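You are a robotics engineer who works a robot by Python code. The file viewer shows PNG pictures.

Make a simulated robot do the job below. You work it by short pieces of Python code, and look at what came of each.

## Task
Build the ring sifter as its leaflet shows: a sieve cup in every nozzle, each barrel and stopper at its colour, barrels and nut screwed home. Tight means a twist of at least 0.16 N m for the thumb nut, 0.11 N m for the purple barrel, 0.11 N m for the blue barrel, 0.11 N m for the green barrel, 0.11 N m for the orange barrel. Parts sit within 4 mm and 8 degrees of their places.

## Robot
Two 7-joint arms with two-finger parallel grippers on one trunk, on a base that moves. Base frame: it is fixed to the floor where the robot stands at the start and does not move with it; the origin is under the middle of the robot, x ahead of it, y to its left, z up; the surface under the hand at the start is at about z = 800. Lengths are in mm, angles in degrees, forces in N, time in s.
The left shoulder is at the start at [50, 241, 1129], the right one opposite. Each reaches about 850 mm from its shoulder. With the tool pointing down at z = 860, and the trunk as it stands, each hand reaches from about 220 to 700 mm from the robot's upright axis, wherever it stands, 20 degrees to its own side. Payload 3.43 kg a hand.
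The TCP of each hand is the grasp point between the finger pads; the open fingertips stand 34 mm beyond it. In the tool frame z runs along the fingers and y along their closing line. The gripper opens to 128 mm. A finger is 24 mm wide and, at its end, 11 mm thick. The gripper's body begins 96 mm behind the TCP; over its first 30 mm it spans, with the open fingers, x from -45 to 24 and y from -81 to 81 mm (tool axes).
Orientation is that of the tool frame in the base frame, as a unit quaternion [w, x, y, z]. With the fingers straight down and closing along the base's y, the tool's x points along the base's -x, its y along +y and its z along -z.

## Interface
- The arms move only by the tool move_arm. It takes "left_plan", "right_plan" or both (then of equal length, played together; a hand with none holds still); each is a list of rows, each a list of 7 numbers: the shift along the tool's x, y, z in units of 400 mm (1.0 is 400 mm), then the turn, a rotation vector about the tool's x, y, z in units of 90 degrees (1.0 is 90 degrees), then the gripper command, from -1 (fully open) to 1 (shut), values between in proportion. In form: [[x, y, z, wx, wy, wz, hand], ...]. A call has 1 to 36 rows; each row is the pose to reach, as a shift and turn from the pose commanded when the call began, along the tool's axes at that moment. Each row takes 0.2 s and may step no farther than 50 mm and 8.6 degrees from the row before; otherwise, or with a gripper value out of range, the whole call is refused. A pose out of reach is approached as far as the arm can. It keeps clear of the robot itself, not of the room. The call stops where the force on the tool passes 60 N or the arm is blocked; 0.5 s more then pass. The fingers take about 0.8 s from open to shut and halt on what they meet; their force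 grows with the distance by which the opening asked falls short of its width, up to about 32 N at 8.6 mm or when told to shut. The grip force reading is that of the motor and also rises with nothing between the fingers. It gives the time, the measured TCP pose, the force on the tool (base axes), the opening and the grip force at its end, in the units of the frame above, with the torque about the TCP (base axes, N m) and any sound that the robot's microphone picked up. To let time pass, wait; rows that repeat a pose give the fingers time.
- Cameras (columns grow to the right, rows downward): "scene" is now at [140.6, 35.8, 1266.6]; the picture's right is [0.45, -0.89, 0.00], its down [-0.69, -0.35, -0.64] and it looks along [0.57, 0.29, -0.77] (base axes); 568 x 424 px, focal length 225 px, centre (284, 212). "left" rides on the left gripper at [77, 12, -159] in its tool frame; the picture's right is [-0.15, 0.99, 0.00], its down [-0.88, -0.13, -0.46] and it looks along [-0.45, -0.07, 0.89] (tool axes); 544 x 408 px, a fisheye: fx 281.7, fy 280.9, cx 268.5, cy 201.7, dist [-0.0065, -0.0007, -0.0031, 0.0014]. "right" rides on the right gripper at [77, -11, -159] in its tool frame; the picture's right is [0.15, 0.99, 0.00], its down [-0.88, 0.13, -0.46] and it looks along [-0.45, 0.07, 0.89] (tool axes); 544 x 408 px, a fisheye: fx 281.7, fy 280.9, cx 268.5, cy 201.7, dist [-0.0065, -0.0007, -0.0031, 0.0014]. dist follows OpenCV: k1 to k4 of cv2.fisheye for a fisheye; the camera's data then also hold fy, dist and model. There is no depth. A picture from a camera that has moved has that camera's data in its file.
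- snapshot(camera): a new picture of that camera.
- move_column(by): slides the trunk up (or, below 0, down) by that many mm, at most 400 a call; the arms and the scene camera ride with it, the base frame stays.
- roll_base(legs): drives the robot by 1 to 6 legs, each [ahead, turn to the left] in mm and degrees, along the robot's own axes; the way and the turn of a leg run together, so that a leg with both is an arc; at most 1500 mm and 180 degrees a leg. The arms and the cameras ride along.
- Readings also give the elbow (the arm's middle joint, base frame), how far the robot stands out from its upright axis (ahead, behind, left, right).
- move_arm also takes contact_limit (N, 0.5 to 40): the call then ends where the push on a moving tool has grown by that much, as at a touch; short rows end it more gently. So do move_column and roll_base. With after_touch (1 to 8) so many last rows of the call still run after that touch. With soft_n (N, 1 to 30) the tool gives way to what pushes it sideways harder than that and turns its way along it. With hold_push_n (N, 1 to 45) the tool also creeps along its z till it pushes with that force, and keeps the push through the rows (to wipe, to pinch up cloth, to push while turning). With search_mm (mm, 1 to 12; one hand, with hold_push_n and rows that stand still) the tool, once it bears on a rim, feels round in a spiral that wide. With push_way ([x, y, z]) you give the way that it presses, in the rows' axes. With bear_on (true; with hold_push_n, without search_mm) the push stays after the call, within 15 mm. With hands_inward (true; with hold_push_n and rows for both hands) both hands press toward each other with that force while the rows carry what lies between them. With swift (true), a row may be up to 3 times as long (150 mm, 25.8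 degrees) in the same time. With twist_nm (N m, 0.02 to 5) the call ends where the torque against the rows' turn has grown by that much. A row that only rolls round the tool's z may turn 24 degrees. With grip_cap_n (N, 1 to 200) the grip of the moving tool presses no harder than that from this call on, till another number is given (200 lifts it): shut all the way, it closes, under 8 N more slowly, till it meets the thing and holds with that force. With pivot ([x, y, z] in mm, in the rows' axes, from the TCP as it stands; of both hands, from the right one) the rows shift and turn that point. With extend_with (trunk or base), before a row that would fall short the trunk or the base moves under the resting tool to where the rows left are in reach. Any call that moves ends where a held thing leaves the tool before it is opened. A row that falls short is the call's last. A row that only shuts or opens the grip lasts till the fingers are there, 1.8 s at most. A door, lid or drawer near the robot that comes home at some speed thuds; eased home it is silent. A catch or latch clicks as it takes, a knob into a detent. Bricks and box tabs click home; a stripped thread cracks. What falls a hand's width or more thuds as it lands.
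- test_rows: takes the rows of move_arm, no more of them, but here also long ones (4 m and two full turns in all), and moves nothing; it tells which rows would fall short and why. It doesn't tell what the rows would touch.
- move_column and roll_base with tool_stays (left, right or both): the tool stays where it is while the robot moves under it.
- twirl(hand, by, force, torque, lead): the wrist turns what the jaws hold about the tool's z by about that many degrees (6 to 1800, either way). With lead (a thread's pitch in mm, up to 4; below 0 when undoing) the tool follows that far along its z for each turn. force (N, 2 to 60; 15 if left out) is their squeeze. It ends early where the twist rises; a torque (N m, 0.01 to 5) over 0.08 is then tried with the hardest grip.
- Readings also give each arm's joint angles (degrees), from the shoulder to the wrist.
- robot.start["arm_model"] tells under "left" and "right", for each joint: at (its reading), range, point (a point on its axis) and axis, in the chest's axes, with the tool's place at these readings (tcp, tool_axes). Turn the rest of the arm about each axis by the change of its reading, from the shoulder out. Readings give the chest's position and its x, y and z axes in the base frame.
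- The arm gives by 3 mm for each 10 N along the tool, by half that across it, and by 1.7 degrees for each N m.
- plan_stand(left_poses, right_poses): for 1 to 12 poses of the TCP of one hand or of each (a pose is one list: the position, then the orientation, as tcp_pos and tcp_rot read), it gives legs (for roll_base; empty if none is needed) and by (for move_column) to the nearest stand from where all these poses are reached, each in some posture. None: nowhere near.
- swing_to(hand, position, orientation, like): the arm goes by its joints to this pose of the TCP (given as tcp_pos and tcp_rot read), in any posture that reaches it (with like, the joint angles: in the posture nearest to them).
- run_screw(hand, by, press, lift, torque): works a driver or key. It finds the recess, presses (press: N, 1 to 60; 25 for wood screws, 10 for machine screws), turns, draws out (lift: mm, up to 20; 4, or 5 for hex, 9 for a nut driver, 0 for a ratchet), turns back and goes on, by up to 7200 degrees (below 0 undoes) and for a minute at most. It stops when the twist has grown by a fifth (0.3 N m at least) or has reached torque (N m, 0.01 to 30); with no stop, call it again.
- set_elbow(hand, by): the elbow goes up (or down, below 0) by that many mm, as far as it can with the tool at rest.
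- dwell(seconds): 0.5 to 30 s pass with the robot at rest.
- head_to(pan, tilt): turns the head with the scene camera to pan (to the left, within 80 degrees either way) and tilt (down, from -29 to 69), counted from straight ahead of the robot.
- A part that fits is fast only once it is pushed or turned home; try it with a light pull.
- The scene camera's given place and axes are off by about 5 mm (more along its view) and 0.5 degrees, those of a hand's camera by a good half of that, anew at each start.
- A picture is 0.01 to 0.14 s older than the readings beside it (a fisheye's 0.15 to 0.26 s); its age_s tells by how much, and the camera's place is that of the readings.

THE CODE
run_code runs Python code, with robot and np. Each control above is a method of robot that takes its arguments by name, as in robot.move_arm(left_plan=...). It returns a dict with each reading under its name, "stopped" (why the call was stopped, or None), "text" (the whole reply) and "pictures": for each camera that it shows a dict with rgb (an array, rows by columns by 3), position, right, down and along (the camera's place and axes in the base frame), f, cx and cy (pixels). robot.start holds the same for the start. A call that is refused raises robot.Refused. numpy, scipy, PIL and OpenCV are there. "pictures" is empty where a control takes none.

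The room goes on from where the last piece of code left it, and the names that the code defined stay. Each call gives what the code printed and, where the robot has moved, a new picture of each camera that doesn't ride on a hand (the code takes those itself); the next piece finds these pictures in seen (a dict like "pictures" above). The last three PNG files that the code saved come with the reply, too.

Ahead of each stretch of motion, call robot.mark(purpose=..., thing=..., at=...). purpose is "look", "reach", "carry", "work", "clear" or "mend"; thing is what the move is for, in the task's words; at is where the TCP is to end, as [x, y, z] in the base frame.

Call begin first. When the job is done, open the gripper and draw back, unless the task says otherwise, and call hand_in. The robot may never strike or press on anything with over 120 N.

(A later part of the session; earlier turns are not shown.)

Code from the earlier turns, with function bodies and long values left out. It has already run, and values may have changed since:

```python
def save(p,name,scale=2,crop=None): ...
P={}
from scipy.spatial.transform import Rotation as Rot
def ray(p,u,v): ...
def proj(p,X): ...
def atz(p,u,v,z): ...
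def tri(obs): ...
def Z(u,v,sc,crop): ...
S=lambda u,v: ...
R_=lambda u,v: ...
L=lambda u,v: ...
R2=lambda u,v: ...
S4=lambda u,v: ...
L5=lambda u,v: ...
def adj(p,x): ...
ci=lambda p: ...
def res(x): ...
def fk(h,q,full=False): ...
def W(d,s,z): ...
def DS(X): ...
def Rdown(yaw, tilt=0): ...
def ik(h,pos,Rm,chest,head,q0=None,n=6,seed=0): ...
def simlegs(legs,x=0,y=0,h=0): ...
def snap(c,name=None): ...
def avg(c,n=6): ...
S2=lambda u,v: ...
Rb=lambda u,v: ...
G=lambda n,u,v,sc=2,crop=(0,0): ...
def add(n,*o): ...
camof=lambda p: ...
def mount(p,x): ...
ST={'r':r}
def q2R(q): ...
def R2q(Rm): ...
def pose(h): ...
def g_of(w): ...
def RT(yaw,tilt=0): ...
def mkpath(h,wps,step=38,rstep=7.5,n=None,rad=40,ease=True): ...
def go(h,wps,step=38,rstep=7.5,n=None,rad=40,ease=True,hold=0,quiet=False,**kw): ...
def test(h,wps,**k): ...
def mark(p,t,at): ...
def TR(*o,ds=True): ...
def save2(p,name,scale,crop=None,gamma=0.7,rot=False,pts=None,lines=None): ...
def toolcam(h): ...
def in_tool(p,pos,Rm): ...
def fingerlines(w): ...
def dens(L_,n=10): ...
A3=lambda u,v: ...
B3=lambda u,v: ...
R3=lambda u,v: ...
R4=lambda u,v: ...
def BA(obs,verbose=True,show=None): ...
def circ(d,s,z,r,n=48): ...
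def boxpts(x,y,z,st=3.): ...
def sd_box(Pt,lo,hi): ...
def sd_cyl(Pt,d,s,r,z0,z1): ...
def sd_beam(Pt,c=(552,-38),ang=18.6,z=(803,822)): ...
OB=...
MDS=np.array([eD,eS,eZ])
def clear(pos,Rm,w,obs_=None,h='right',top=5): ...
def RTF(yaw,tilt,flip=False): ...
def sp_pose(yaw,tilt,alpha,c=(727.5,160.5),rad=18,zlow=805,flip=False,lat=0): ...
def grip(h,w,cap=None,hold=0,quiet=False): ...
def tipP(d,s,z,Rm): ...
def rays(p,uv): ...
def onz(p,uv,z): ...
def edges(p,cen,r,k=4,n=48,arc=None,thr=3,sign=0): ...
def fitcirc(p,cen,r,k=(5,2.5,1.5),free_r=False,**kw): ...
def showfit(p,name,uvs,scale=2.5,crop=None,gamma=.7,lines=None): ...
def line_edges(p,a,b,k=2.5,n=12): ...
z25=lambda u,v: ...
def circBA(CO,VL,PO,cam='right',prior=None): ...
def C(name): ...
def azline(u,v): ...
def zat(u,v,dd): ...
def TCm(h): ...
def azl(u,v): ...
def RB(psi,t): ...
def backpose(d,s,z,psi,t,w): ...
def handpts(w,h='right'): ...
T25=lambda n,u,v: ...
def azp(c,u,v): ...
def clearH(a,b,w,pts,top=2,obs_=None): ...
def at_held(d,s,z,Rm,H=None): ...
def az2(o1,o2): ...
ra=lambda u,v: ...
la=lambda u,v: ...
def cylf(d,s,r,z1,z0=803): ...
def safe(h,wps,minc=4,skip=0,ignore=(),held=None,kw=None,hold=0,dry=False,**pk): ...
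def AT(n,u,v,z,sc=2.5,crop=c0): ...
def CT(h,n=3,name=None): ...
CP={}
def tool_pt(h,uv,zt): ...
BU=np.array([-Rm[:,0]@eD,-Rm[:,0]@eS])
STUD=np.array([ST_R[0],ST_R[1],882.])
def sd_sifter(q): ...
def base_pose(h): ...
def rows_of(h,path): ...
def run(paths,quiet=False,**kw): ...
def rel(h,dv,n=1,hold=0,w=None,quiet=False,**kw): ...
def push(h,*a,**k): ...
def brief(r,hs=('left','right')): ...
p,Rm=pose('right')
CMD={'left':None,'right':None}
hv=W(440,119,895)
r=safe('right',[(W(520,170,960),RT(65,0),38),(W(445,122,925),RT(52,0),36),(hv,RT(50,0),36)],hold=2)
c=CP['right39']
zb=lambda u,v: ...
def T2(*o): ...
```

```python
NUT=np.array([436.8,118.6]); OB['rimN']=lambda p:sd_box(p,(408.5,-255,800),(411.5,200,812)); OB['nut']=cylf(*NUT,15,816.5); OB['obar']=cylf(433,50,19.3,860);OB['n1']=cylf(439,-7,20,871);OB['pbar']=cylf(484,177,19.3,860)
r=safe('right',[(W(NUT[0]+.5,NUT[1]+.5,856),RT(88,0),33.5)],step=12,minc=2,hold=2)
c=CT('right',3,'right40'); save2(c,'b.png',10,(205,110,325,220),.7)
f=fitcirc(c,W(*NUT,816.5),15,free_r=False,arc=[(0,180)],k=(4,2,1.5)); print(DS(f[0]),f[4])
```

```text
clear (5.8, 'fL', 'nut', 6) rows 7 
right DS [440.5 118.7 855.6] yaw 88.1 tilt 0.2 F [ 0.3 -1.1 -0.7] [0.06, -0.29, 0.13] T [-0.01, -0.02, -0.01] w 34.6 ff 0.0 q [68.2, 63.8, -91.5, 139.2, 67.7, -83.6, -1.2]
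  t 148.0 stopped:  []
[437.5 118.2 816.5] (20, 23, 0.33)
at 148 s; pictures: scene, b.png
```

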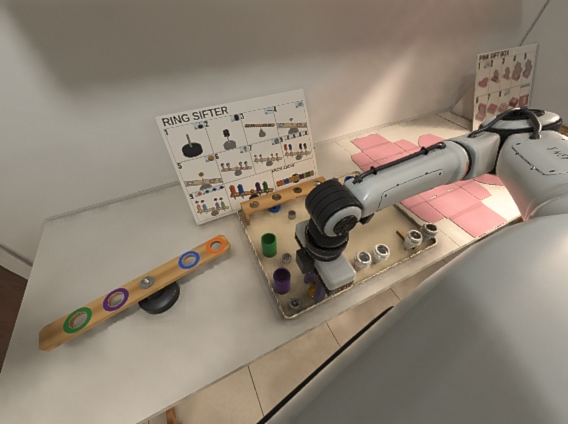

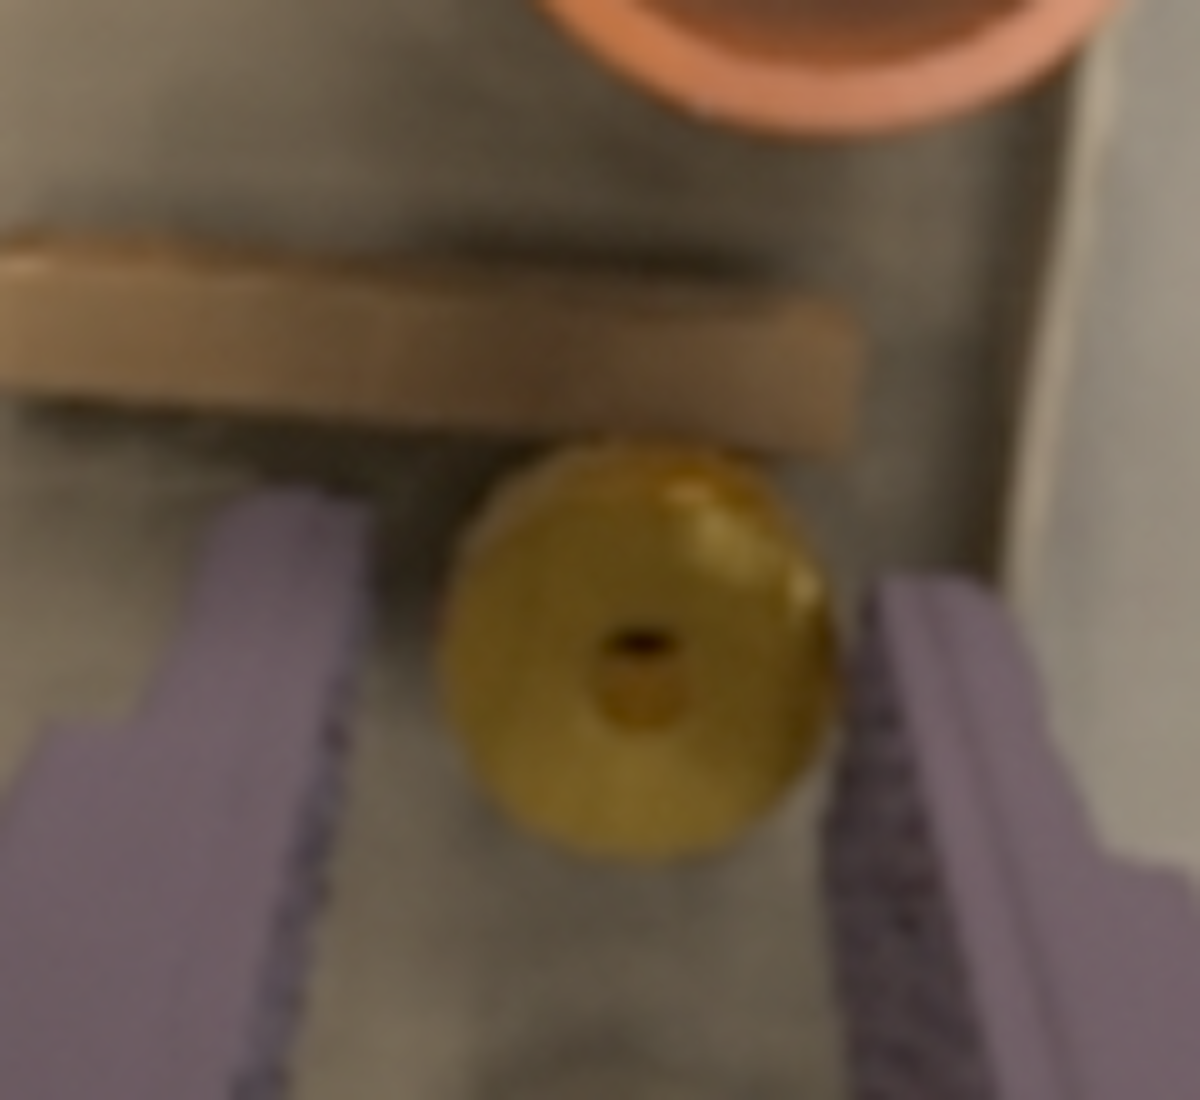

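```python
p,Rm=base_pose('right')
r=go('right',[(p+W(-2,-.3,-3),Rm,None),(p+W(-2,-.3,-15.5),Rm,None)],step=4,rad=1,contact_limit=2.5)
if pose('right')[0][2]<847:
    r=grip('right',10,20)
c=CT('right',3,'right41'); save2(c,'b.png',10,(205,110,325,220),.7)
```

```text
right DS [439.1 118.8 853.6] yaw 88.1 tilt 0.2 F [-0.   0.8  0.9]  T [0.01, -0.02, -0.03] w 34.8 ff 0.1 q [67.8, 63.9, -91.7, 139.2, 67.2, -83.4, -1.1]
  t 149.0 stopped: stopped in row 3 (right hand): the force on the tool changed by as much as was asked; the commanded pose now l []
at 149 s; pictures: scene, b.png
```

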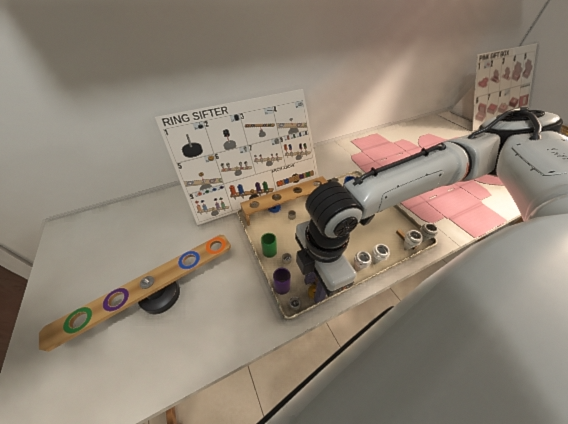

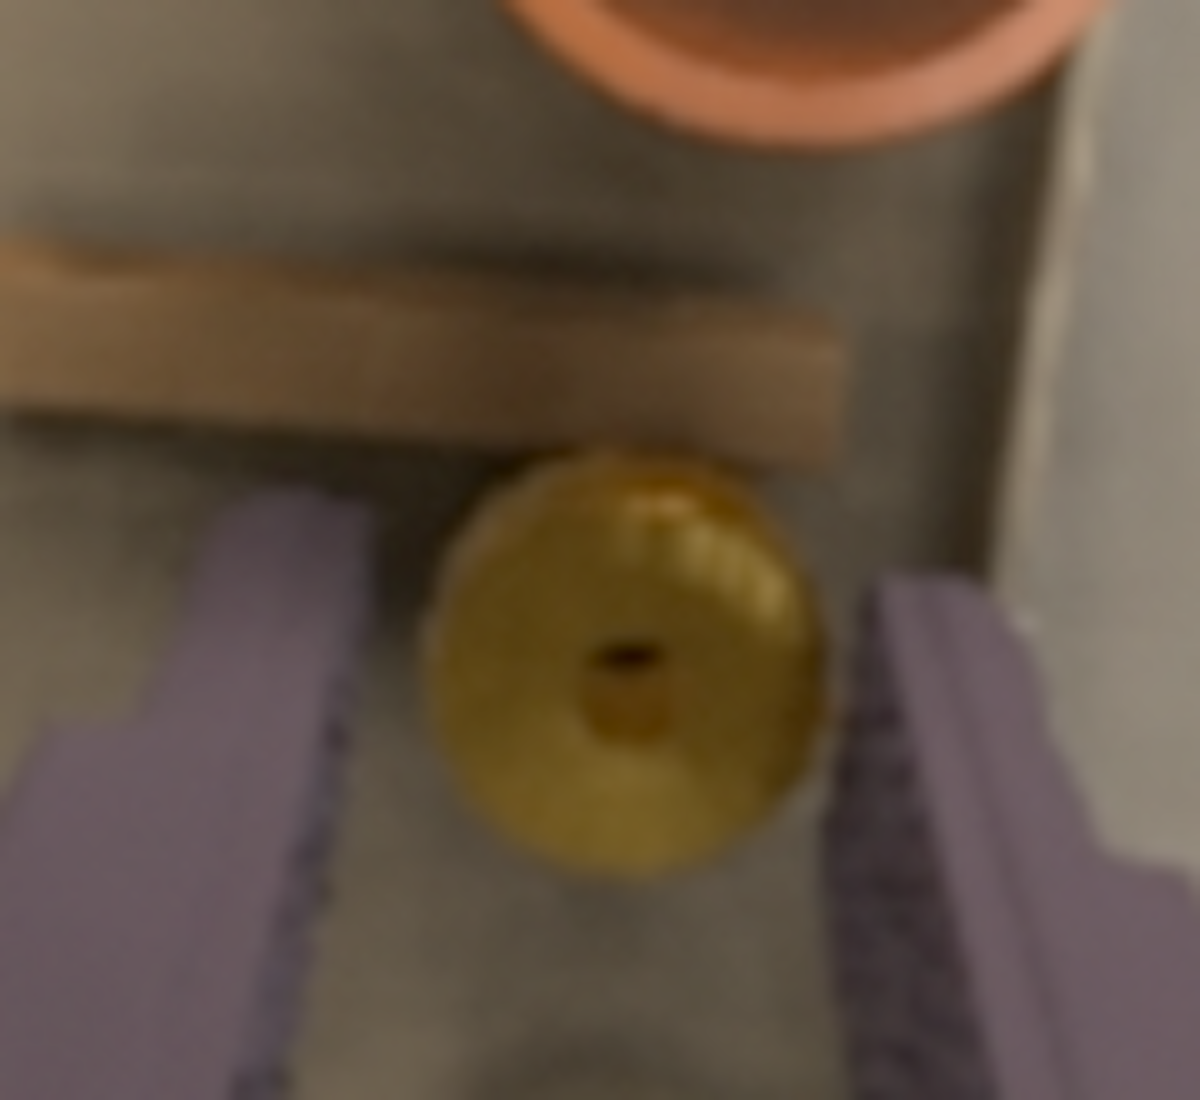

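```python
p,Rm=base_pose('right')
r=go('right',[(p+W(-1.8,0,0.5),Rm,None),(p+W(-1.8,0,-12),Rm,None)],n=8,rad=.5,ease=False,step=2,contact_limit=3)
if pose('right')[0][2]<848:
    r=grip('right',10,20)
c=CT('right',3,'right41'); save2(c,'b.png',10,(205,110,325,220),.7)
```

```text
right DS [436.4 119.8 849.4] yaw 88.1 tilt 0.2 F [ 0.9 -0.4  1.3]  T [-0.05, -0.02, -0.03] w 34.4 ff 0.0 q [67.1, 63.8, -92.0, 139.3, 66.2, -83.1, -0.7]
  t 150.8 stopped: stopped in row 6 (right hand): the force on the tool changed by as much as was asked; the commanded pose now l []
at 151 s; pictures: scene, b.png
```

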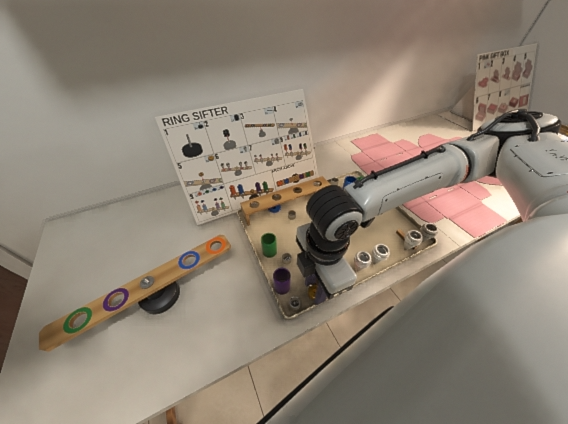

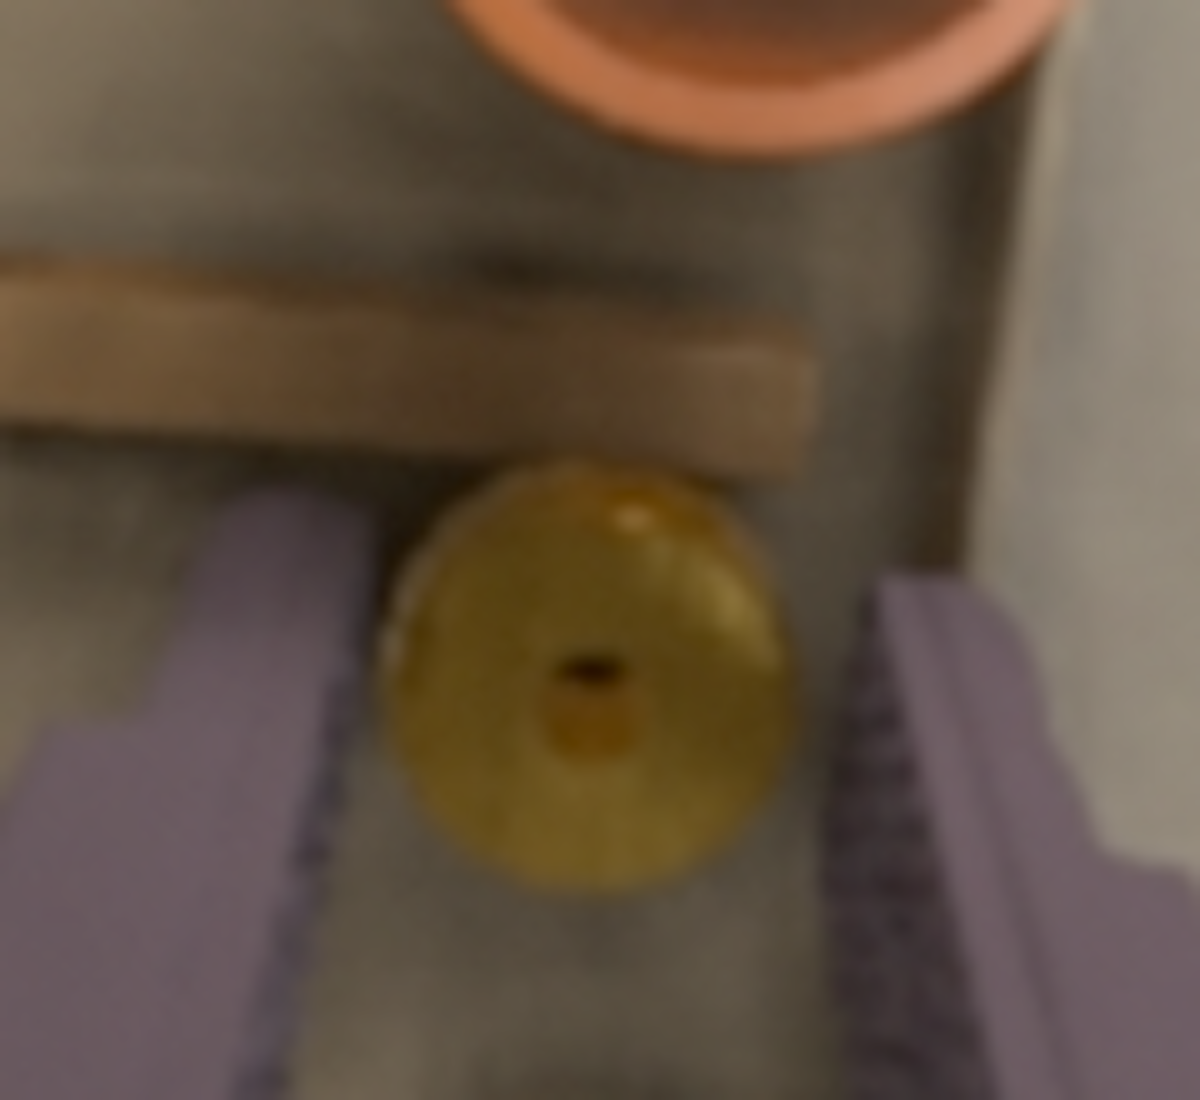

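```python
r=rel('right',W(0,0,.3),n=1,hold=1,w=10,grip_cap_n=22)
r=grip('right',10,22)
if r['right_gripper_width']>25:
    mark('carry','thumb nut onto the stud',W(*STUD[:2],930))
    r=rel('right',W(3,3,70),n=4,hold=2)
c=CT('right',3,'right42'); save2(c,'b.png',10,(205,110,325,220),.7)
P['scene42']=avg('scene',3); save2(C('scene42'),'a.png',12,(285,250,355,320),.7)
P['left42']=avg('left',3); save2(C('left42'),'c.png',2.5,None,.8)
```

```text
right DS [436.6 120.3 849.6] yaw 88.1 tilt 0.2 F [-0.  -0.2 -1.6]  T [0.01, -0.02, -0.03] w 29.3 ff 19.7 q [67.1, 63.7, -92.0, 139.4, 66.1, -83.2, -0.6]
  t 152.3 stopped:  []
right DS [436.6 120.3 849.6] yaw 88.1 tilt 0.2 F [-1.  -0.5 -0.7] [0.32, 0.12, 0.04] T [0.01, -0.01, 0.0] w 29.3 ff 19.7 q [67.1, 63.7, -92.0, 139.4, 66.1, -83.2, -0.6]
  t 152.6 stopped:  []
right DS [437.5 124.3 921.5] yaw 88.1 tilt 0.2 F [-0.4 -1.1 -0.2] [0.19, -0.07, -0.17] T [-0.03, -0.01, 0.01] w 29.3 ff 20.1 q [75.6, 63.8, -83.6, 142.9, 80.9, -91.0, 0.8]
  t 153.9 stopped:  []
at 154 s; pictures: scene, b.png, a.png, c.png
```

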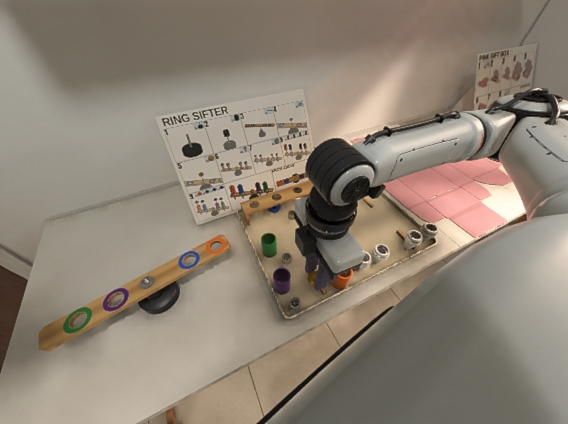

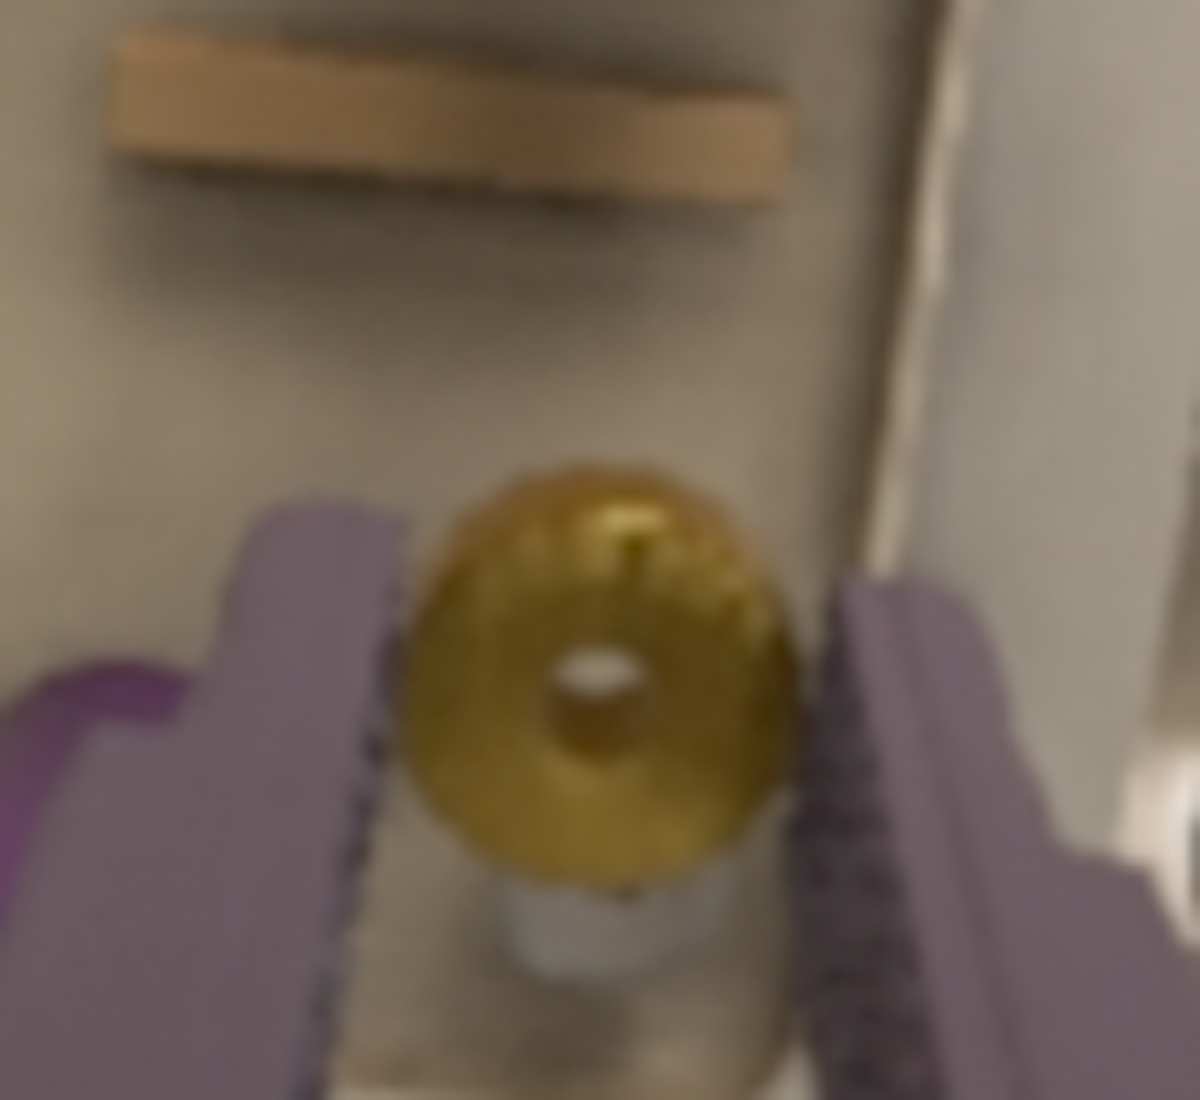

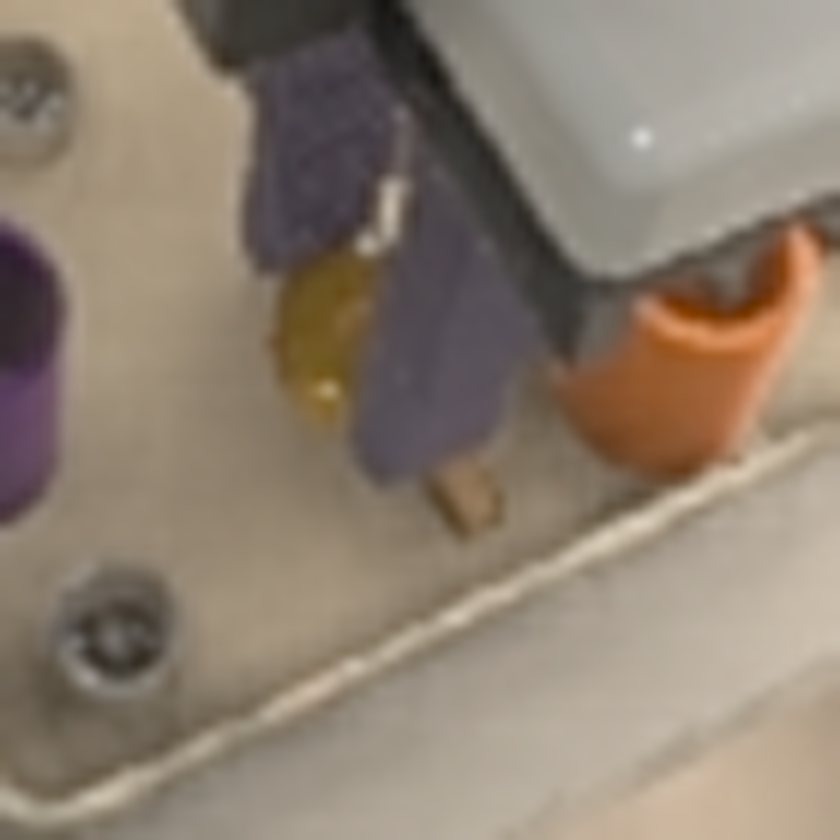

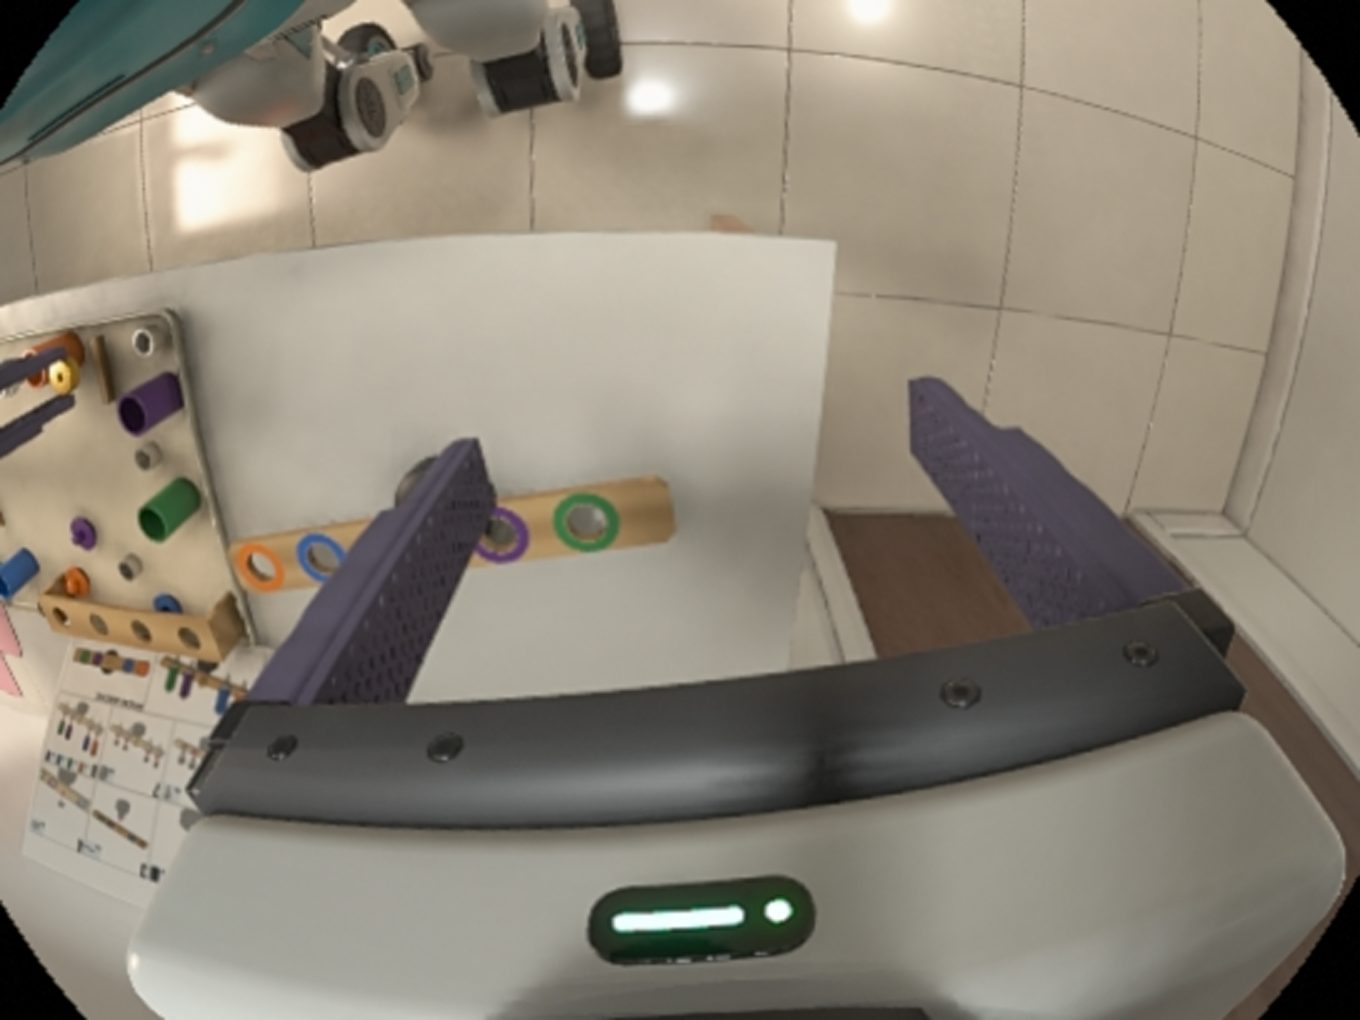

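```python
def safe2(W_,minc=4,ignore=(),held={},hold=0,kw=None,**pk):
    n=max(len(mkpath(h,w,**pk)) for h,w in W_.items()); pths={h:mkpath(h,w,**dict(pk,n=n)) for h,w in W_.items()}
    ob={k:f for k,f in OB.items() if k not in ignore}; ok=True
    for h,w in W_.items():
        worst=(99,)
        for i,(a,b,ww) in enumerate(mkpath(h,w,**dict(pk,n=2*n))):
            m=clear(a,b,max(ww,ST['r'][h+'_gripper_width'] if h in held else 0)+1,ob,h,top=1)[0]
            if h in held:
                Pt=((held[h]@b.T)+a)@MDS.T; m=min([m]+[(round(float(f(Pt).min()),1),'held',k) for k,f in ob.items()])
            if m<worst[:3]: worst=m+(i//2,)
        print(h,'clear',worst); ok&=worst[0]>=minc
    dm=min(handgap(pths['left'][i],pths['right'][i]) for i in range(n)); print('hands gap',dm,'rows',n); ok&=dm>10
    t=robot.test_rows(**{h+'_plan':rows_of(h,p) for h,p in pths.items()})['text']
    if 'every row' not in t: print(t); ok=False
    if not ok: raise RuntimeError('not run')
    return run({h:p+[p[-1]]*hold for h,p in pths.items()},**(kw or {}))
from scipy.spatial import cKDTree
def cloud(h,pr): a,b,w=pr; return np.concatenate([x[::3] for x in handpts(max(w,25),h).values()])@b.T+a
def handgap(l,r_): return round(float(cKDTree(cloud('left',l)).query(cloud('right',r_))[0].min()),1)
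OB['floor']=lambda p:p[:,2]-np.where((p[:,1]<200)&(p[:,1]>-255),803.5,800)
del OB['nut']
STUD=np.array([586.5,444.5,886.]); BZ=868.
HELD=tool_pt('right',Z(600,706,10,(205,110)),31.); print(HELD)
NB=HELD+[0,0,15]
Rw=RT(110,0); hv=at_held(STUD[0],STUD[1],894,Rw,NB)+Rw[:,0]*26
pL,RL,_=sp_pose(10,52,-14,c=STUD[:2],rad=40,zlow=802.5); preL=pL-RL[:,2]*75+[0,0,-22]
print(clear(pL,RL,100,None,'left'))
mark('carry','thumb nut onto the stud; left hand to hold the base',hv)
r=safe2({'right':[(W(470,160,960),RT(92,0),None),(W(560,350,965),RT(106,0),None),(hv,Rw,None)],'left':[(W(470,520,1000),RT(10,28),110),(preL,RL,102)]},held={'right':np.array([NB])},hold=2)
c=CT('left',3,'left43'); save2(c,'a.png',2.5,None,.7,lines=[circ(*STUD[:2],800,40),circ(*STUD[:2],827,40)])
```

```text
[ 1.11083575  0.01481402 31.        ]
[(2.5, 'fL', 'floor'), (2.5, 'fR', 'floor'), (8.1, 'fR', 'beam'), (8.2, 'fL', 'beam'), (10.0, 'fL', 'stud')]
right clear (23.5, 'held', 'stud', 10)
left clear (26.7, 'fL', 'floor', 10)
hands gap 24.7 rows 11
left hand would fall short: row 7, 8, 9, 10, 11 (row 7: joint 1, 2, 4 at its end (1 is at the shoulder); short by 7.0 mm and 1.0 degrees; another posture of the arm reaches the last pose; with extend_with the robot looks for a place from which the rows are in reach)
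Traceback (most recent call last):
  File "code78", line 29, in <module>
    r=safe2({'right':[(W(470,160,960),RT(92,0),None),(W(560,350,965),RT(106,0),None),(hv,Rw,None)],'left':[(W(470,520,1000),RT(10,28),110),(preL,RL,102)]},held={'right':np.array([NB])},hold=2)
  File "code78", line 15, in safe2
    if not ok: raise RuntimeError('not run')
               ^^^^^^^^^^^^^^^^^^^^^^^^^^^^^
RuntimeError: not run
at 154 s; pictures: scene
```

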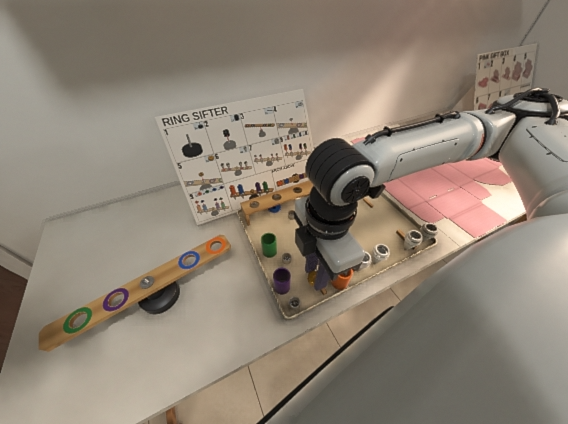

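```python
r0=ST['r']; chest=np.array(r0['chest position']); hd=r0['robot x, y, heading'][2]
def elb(h,q): Cm=Rot.from_euler('z',hd,degrees=True).as_matrix(); return DS(chest+Cm@fk(h,q,True)[2][3])
for yaw in(10,-5):
  pL,RL,_=sp_pose(yaw,52,-14,c=STUD[:2],rad=40,zlow=802.5)
  for nm,pp in(('pre',pL-RL[:,2]*60+[0,0,-15]),('grasp',pL)):
    for e,q in ik('left',pp,RL,chest,hd,n=8,seed=1):
        if e<1: print(yaw,nm,q,elb('left',q))
```

```text
10 pre [ 30.  27. -79. 127. -16. -96.  77.] [252.6 685.1 945.8]
10 pre [ 37.  28. -85. 127. -13. -97.  83.] [277.2 694.4 965.8]
10 pre [ 11.  20. -60. 127. -26. -88.  59.] [180.5 638.  901. ]
10 pre [-27. -21. -28. 127. -39. -56.   9.] [ 40.3 399.5 928. ]
10 pre [ -9.   5. -43. 127. -35. -75.  37.] [ 95.2 544.9 882.4]
10 pre [ -11.    3.  -41.  127.  144.   74. -145.] [ 86.9 532.9 883.4]
10 grasp [ 35.  27. -78. 117. -12. -87.  80.] [273.3 688.9 959.7]
10 grasp [ 41.  28. -84. 117.  -9. -88.  85.] [292.4 697.2 978.6]
10 grasp [ 22.  23. -65. 117. -18. -84.  67.] [227.9 661.5 922.9]
10 grasp [-17. -21. -22. 117. -35. -55.  10.] [ 87.2 409.8 911.2]
10 grasp [ -1.   6. -41. 117. -29. -73.  41.] [137.2 558.6 881. ]
10 grasp [  -6.   -0.  -35.  117.  148.   68. -147.] [117.3 523.6 880.8]
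-5 pre [ 38.  42. -84. 132.  -8. -77.  76.] [ 245.9  754.4 1000.1]
-5 pre [ 40.  42. -86. 132.  -8. -77.  78.] [ 251.8  755.5 1005. ]
-5 pre [ 21.  39. -66. 132. -10. -75.  62.] [195.2 733.3 958.1]
-5 pre [ -2.  25. -42. 132. -13. -70.  36.] [114.6 655.6 903.9]
-5 pre [-26. -21. -15. 132.  -9. -59. -21.] [ 44.9 404.3 923.9]
-5 grasp [ 42.  38. -84. 121.  -5. -71.  76.] [ 270.2  741.1 1001.6]
-5 grasp [ 43.  38. -86. 121.  -5. -71.  78.] [ 272.9  741.5 1004.1]
-5 grasp [ 25.  35. -66. 121.  -7. -69.  61.] [219.2 719.3 954.6]
-5 grasp [ 10.  26. -48. 121.  -9. -67.  44.] [170.9 669.5 912.4]
-5 grasp [-17. -21. -12. 121.  -9. -57. -19.] [ 87.3 413.  909.8]
at 154 s; pictures: none, as the robot has not moved
```

```python
Cm=Rot.from_euler('z',hd,degrees=True).as_matrix()
def simswing(h,q0,q1,n=11):
    for t in np.linspace(0,1,n):
        q=np.array(q0)*(1-t)+np.array(q1)*t; p,Rm,pts=fk(h,q,True); p=chest+Cm@p; Rm=Cm@Rm
        print(round(t,1),'tcp',DS(p).round(),'z',DS(Rm[:,2]*10).round(),'elbow',DS(chest+Cm@pts[3]).round(),'wrist',DS(chest+Cm@pts[5]).round(),clear(p,Rm,128,None,h,top=1))
q0=r0['left_joint angles']
pm=W(490,490,930); Rmid=RT(0,40)
for like in([45,45,-85,130,0,-75,78],[80,55,-110,130,15,-70,100]):
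    e,q1=ik('left',pm,Rmid,chest,hd,q0=np.array(like,float))[0]; print(e,q1); simswing('left',q0,q1)
for e,q in ik('left',pL,RL@np.diag([-1.,-1,1]),chest,hd,n=6,seed=2): print('flip',e,q,elb('left',q))
```

```text
7.9 [ 69.  47. -90. 142.  30. -89.  85.]
0.0 tcp [ 408.  629. 1134.] z [  0.   0. -10.] elbow [ 149.  781. 1383.] wrist [ 408.  629. 1370.] [(99.0, 'body', 'leaflet')]
0.1 tcp [ 432.  595. 1128.] z [ 2. -4. -9.] elbow [ 115.  803. 1351.] wrist [ 389.  680. 1344.] [(99.0, 'body', 'leaflet')]
0.2 tcp [ 467.  570. 1148.] z [ 4. -6. -7.] elbow [  92.  821. 1311.] wrist [ 373.  715. 1308.] [(99.0, 'body', 'leaflet')]
0.3 tcp [ 505.  564. 1177.] z [ 6. -7. -4.] elbow [  82.  835. 1267.] wrist [ 364.  731. 1266.] [(99.0, 'body', 'leaflet')]
0.4 tcp [ 541.  576. 1198.] z [ 8. -6. -1.] elbow [  85.  843. 1222.] wrist [ 363.  728. 1224.] [(99.0, 'body', 'leaflet')]
0.5 tcp [ 573.  591. 1193.] z [ 9. -5.  0.] elbow [ 101.  847. 1180.] wrist [ 368.  707. 1186.] [(99.0, 'body', 'leaflet')]
0.6 tcp [ 597.  592. 1159.] z [ 9. -3.  0.] elbow [ 129.  845. 1144.] wrist [ 375.  672. 1157.] [(99.0, 'body', 'leaflet')]
0.7 tcp [ 607.  571. 1103.] z [10. -2. -1.] elbow [ 166.  838. 1118.] wrist [ 380.  627. 1137.] [(99.0, 'body', 'leaflet')]
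0.8 tcp [ 593.  533. 1038.] z [ 9. -2. -4.] elbow [ 210.  825. 1103.] wrist [ 378.  577. 1125.] [(99.0, 'body', 'leaflet')]
0.9 tcp [553. 500. 976.] z [ 8. -1. -6.] elbow [ 256.  808. 1100.] wrist [ 368.  529. 1118.] [(57.9, 'fR', 'stud')]
1.0 tcp [498. 493. 929.] z [ 6.  0. -8.] elbow [ 301.  785. 1110.] wrist [ 349.  488. 1112.] [(40.9, 'fL', 'beam')]
7.9 [  91.   43. -112.  142.   34.  -80.   99.]
0.0 tcp [ 408.  629. 1134.] z [  0.   0. -10.] elbow [ 149.  781. 1383.] wrist [ 408.  629. 1370.] [(99.0, 'body', 'leaflet')]
0.1 tcp [ 428.  601. 1129.] z [ 2. -4. -9.] elbow [ 109.  804. 1350.] wrist [ 385.  686. 1345.] [(99.0, 'body', 'leaflet')]
0.2 tcp [ 459.  576. 1147.] z [ 4. -6. -7.] elbow [  84.  822. 1307.] wrist [ 367.  723. 1308.] [(99.0, 'body', 'leaflet')]
0.3 tcp [ 496.  566. 1176.] z [ 6. -7. -4.] elbow [  75.  836. 1259.] wrist [ 359.  738. 1263.] [(99.0, 'body', 'leaflet')]
0.4 tcp [ 531.  566. 1195.] z [ 7. -7. -1.] elbow [  84.  844. 1212.] wrist [ 362.  729. 1220.] [(99.0, 'body', 'leaflet')]
0.5 tcp [ 564.  563. 1192.] z [ 8. -6.  0.] elbow [ 110.  847. 1173.] wrist [ 372.  700. 1184.] [(99.0, 'body', 'leaflet')]
0.6 tcp [ 590.  543. 1162.] z [ 9. -5.  0.] elbow [ 149.  844. 1145.] wrist [ 383.  656. 1158.] [(99.0, 'body', 'leaflet')]
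0.7 tcp [ 599.  505. 1110.] z [ 9. -4. -1.] elbow [ 195.  836. 1132.] wrist [ 388.  605. 1142.] [(99.0, 'body', 'leaflet')]
0.8 tcp [ 582.  465. 1044.] z [ 8. -4. -4.] elbow [ 245.  821. 1135.] wrist [ 382.  554. 1132.] [(99.0, 'body', 'leaflet')]
0.9 tcp [543. 451. 977.] z [ 7. -3. -6.] elbow [ 292.  801. 1154.] wrist [ 368.  512. 1123.] [(76.0, 'fL', 'beam')]
1.0 tcp [495. 486. 927.] z [ 6.  0. -8.] elbow [ 331.  775. 1188.] wrist [ 348.  485. 1112.] [(40.8, 'fL', 'beam')]
flip 0.0 [   2.   19.  -40.  121.  -10.  -65. -147.] [140.5 629.7 894.3]
flip 0.0 [-17. -21. -12. 121.  -9. -57. 161.] [ 87.3 413.  909.8]
flip 12.3 [-10.   1. -28. 121. 162.  61.  14.] [ 96.  527.4 882.4]
flip 41.8 [ -19.  -21.   -1.  120. -162.   53.  -40.] [ 77.  414.7 910.8]
flip 41.8 [ -19.  -21.   -1.  120. -162.   53.  -40.] [ 77.  414.7 910.8]
flip 139.1 [ 88. -21. 145. 106. -36. -95.  39.] [ 437.   491.4 1164.2]
at 154 s; pictures: none, as the robot has not moved
```

```python
pm=W(490,470,895); Rmid=RT(5,42)
e,q1=ik('left',pm,Rmid,chest,hd,q0=np.array([50,42,-85,135,5,-80,80.]))[0]; print(e,q1,clear(pm,Rmid,128,None,'left',top=2))
mark('reach','base, to hold it against turning',pm)
r=robot.swing_to(hand='left',position=[float(x) for x in pm],orientation=[float(x) for x in R2q(Rmid)],like=[float(x) for x in q1]); ST['r']=r; CMD['left']=None; brief(r,('left',))
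pL,RL,_=sp_pose(8,52,-14,c=STUD[:2],rad=40,zlow=802.5); preL=pL-RL[:,2]*55+[0,0,-20]
mark('carry','thumb nut onto the stud; left hand to hold the base',hv)
r=safe2({'right':[(W(470,160,960),RT(92,0),None),(W(560,350,965),RT(106,0),None),(hv,Rw,None)],'left':[(preL,RL,102)]},held={'right':np.array([NB])},hold=2)
c=CT('left',3,'left43'); save2(c,'a.png',2.5,None,.7,lines=[circ(*STUD[:2],800,40),circ(*STUD[:2],827,40)])
```

```text
0.0 [ 50.  39. -83. 140.  13. -97.  83.] [(29.9, 'fL', 'beam'), (41.5, 'fR', 'beam')]
Traceback (most recent call last):
  File "code81", line 4, in <module>
    r=robot.swing_to(hand='left',position=[float(x) for x in pm],orientation=[float(x) for x in R2q(Rmid)],like=[float(x) for x in q1]); ST['r']=r; CMD['left']=None; brief(r,('left',))
Refused: it found no way there; nothing moved
at 154 s; pictures: scene
```

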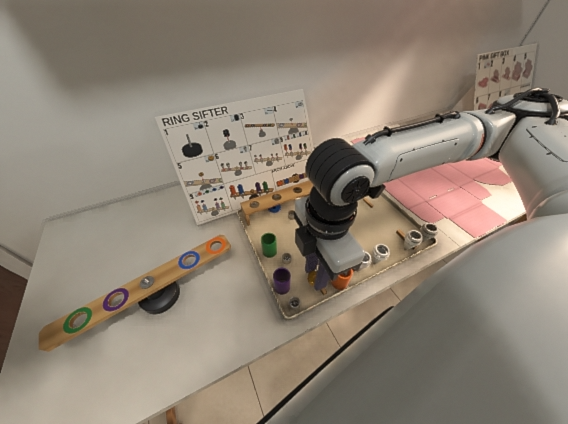

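```python
done=False
for (d,s,z,yw,tl,like) in [(520,500,930,0,48,[55,45,-85,130,10,-80,80]),(545,520,960,-5,55,[55,50,-80,130,10,-65,70]),(560,540,1000,-8,62,[55,52,-75,130,10,-55,60]),(560,560,1040,-10,70,[50,60,-65,130,10,-45,40])]:
    pm=W(d,s,z); Rmid=RT(yw,tl)
    e,q1=ik('left',pm,Rmid,chest,hd,q0=np.array(like,float))[0]
    worst=min(clear(chest+Cm@fk('left',q)[0],Cm@fk('left',q)[1],128,None,'left',top=1)[0] for q in np.linspace(q0,q1,15)); print(e,q1,worst)
    if e>1 or worst[0]<25: continue
    try:
        mark('reach','base, to hold it against turning',pm)
        r=robot.swing_to(hand='left',position=[float(x) for x in pm],orientation=[float(x) for x in R2q(Rmid)],like=[float(x) for x in q1]); ST['r']=r; CMD['left']=None; brief(r,('left',)); done=True; break
    except robot.Refused as ex: print('refused',ex)
```

```text
0.0 [ 57.  50. -83. 141.  15. -85.  79.] (32.2, 'fL', 'beam')
left DS [520.3 498.8 930.1] yaw -0.3 tilt 48.0 F [0.6 0.1 0.2]  T [-0.02, 0.02, 0.01] w 127.9 ff 0.0 q [53.6, 49.8, -79.8, 141.7, 14.6, -85.3, 77.1]
  t 158.6 stopped:  []
at 159 s; pictures: scene
```

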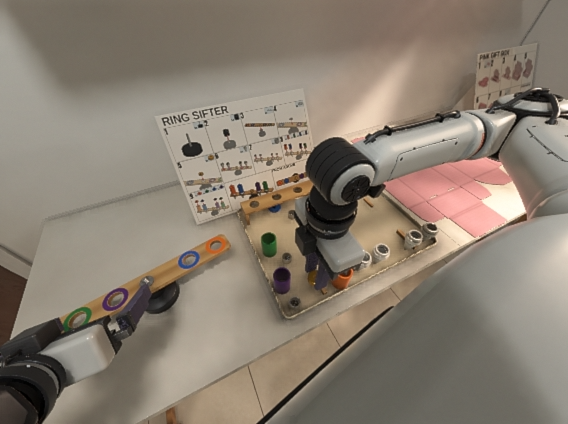

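```python
pL,RL,_=sp_pose(8,52,-14,c=STUD[:2],rad=40,zlow=802.5); preL=pL-RL[:,2]*55+[0,0,-22]
mark('carry','thumb nut onto the stud; left hand to hold the base',hv)
r=safe2({'right':[(W(470,160,960),RT(92,0),None),(W(560,350,965),RT(106,0),None),(hv,Rw,None)],'left':[(W(500,455,885),RT(6,48),108),(preL,RL,102)]},held={'right':np.array([NB])},hold=2)
c=CT('left',3,'left43'); save2(c,'a.png',2.5,None,.7,lines=[circ(*STUD[:2],800,40),circ(*STUD[:2],827,40)])
c=CT('right',3,'right43'); save2(c,'b.png',6,(170,90,370,260),.7,pts=[W(*STUD)])
```

```text
right clear (23.5, 'held', 'stud', 10)
left clear (14.4, 'fL', 'floor', 10)
hands gap 51.9 rows 11
right DS [595.7 424.9 939. ] yaw 110.1 tilt 0.1 F [-0.5 -0.5 -0.8] [-0.21, 0.02, -0.83] T [-0.02, -0.02, -0.03] w 29.3 ff 19.5 q [84.4, 0.5, -84.9, 69.7, 82.9, -92.8, -31.1]
left DS [518.8 438.2 843.8] yaw 8.0 tilt 52.0 F [-1.1 -0.  -0.4] [0.25, -0.07, 0.06] T [0.03, 0.02, -0.02] w 102.7 ff 0.1 q [42.9, 30.3, -91.5, 126.0, -9.8, -94.3, 89.0]
  t 161.8 stopped:  []
at 162 s; pictures: scene, a.png, b.png
```

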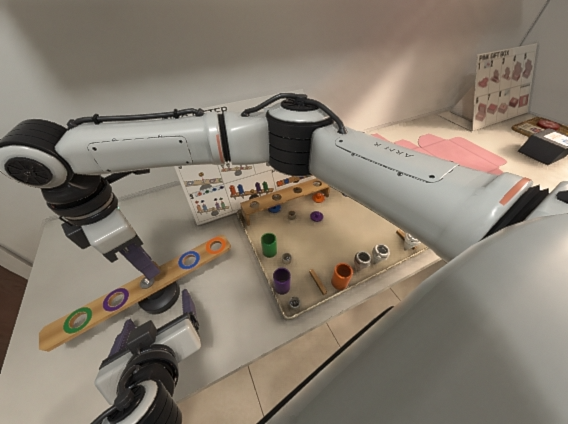

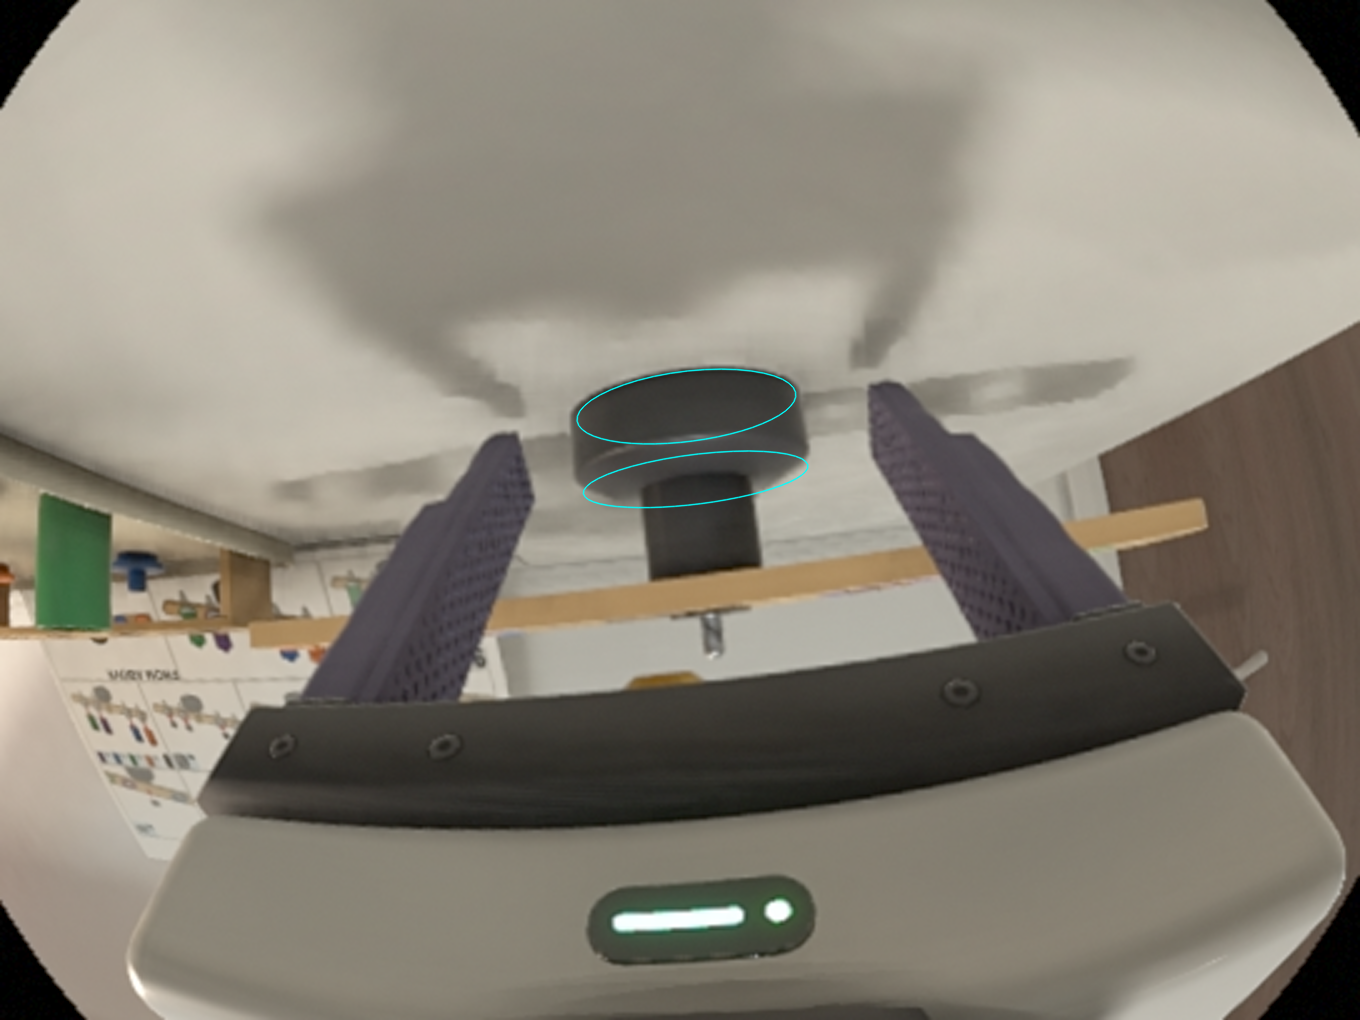

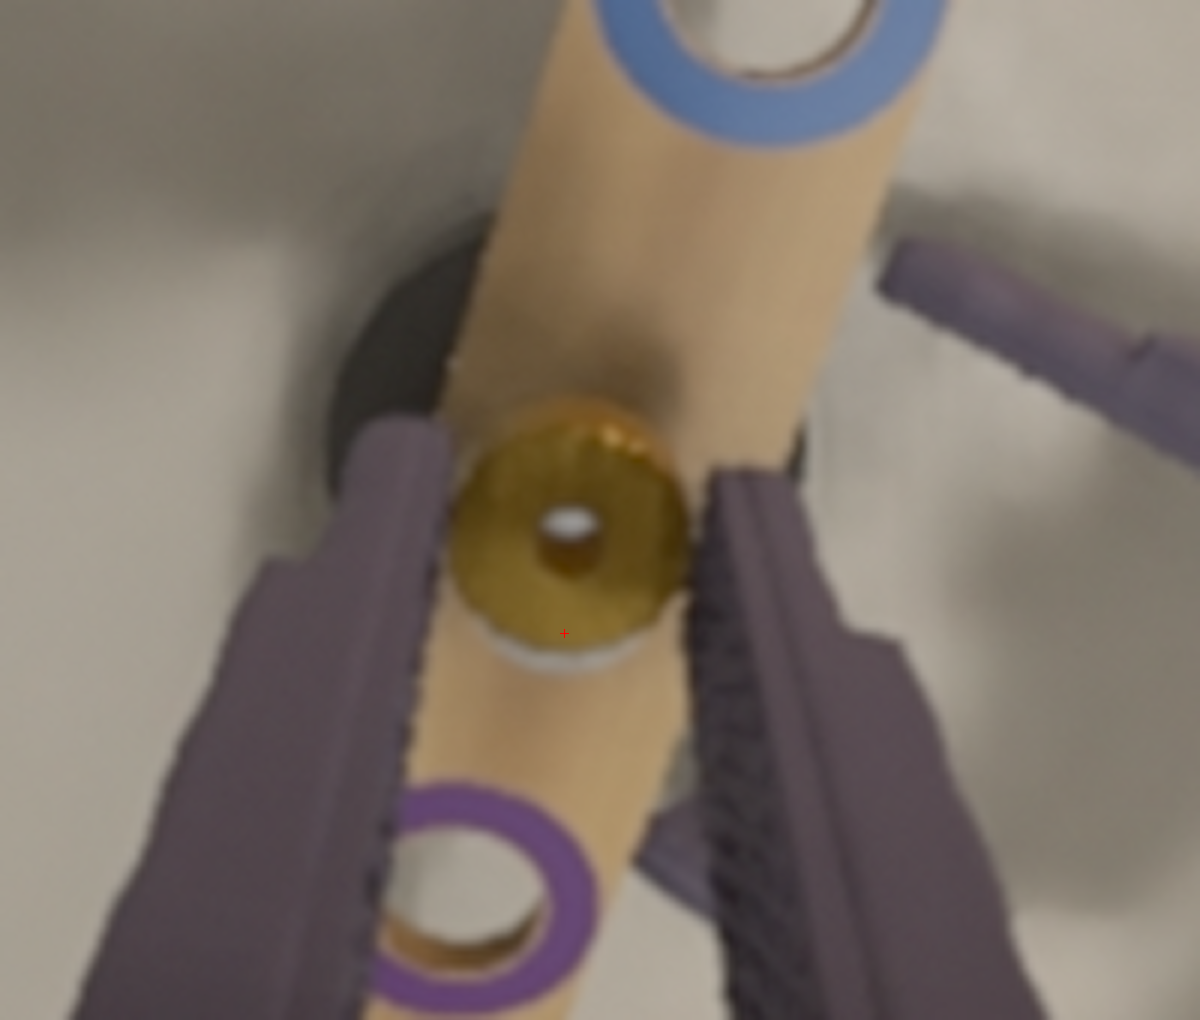

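```python
cl=CP['left43']; cr=CP['right43']; p,Rm=pose('right')
def sifter_from_rings(c,z,guess,use=('blue','purple'),arcs={}):
    o={}
    for n in use:
        f=fitcirc(c,W(*guess[n],z),23,free_r=True,arc=arcs.get(n),k=(6,3,1.5,1.5)); o[n]=DS(f[0])[:2]; print(n,DS(f[0]),round(f[1],2),f[4])
    return o
HU=dict(green=124.5,purple=60.,blue=-90.5,orange=-155.)
g={n:STUD[:2]+BU*u for n,u in HU.items()}
for z in(864,867):
    o=sifter_from_rings(cr,z,g,arcs={'purple':[(60,290)],'blue':[(20,180)]}); print(z,np.linalg.norm(o['blue']-o['purple']),o['purple']+(o['blue']-o['purple'])*60/150.5)
print('nut',DS(p+Rm@NB))
save2(cl,'a.png',12,(235,175,335,285),.7)
```

```text
blue [602.7 355.9 864. ] 23.47 (21, 21, 0.08)
purple [574.6 507.3 864. ] 23.88 (27, 27, 0.11)
864 153.98561621138518 [585.80265781 446.94119601]
blue [603.1 355.8 867. ] 23.18 (21, 21, 0.08)
purple [575.3 505.2 867. ] 23.57 (27, 27, 0.11)
867 151.96446953153227 [586.38305648 445.63853821]
nut [596.2 423.7 893. ]
at 162 s; pictures: a.png
```

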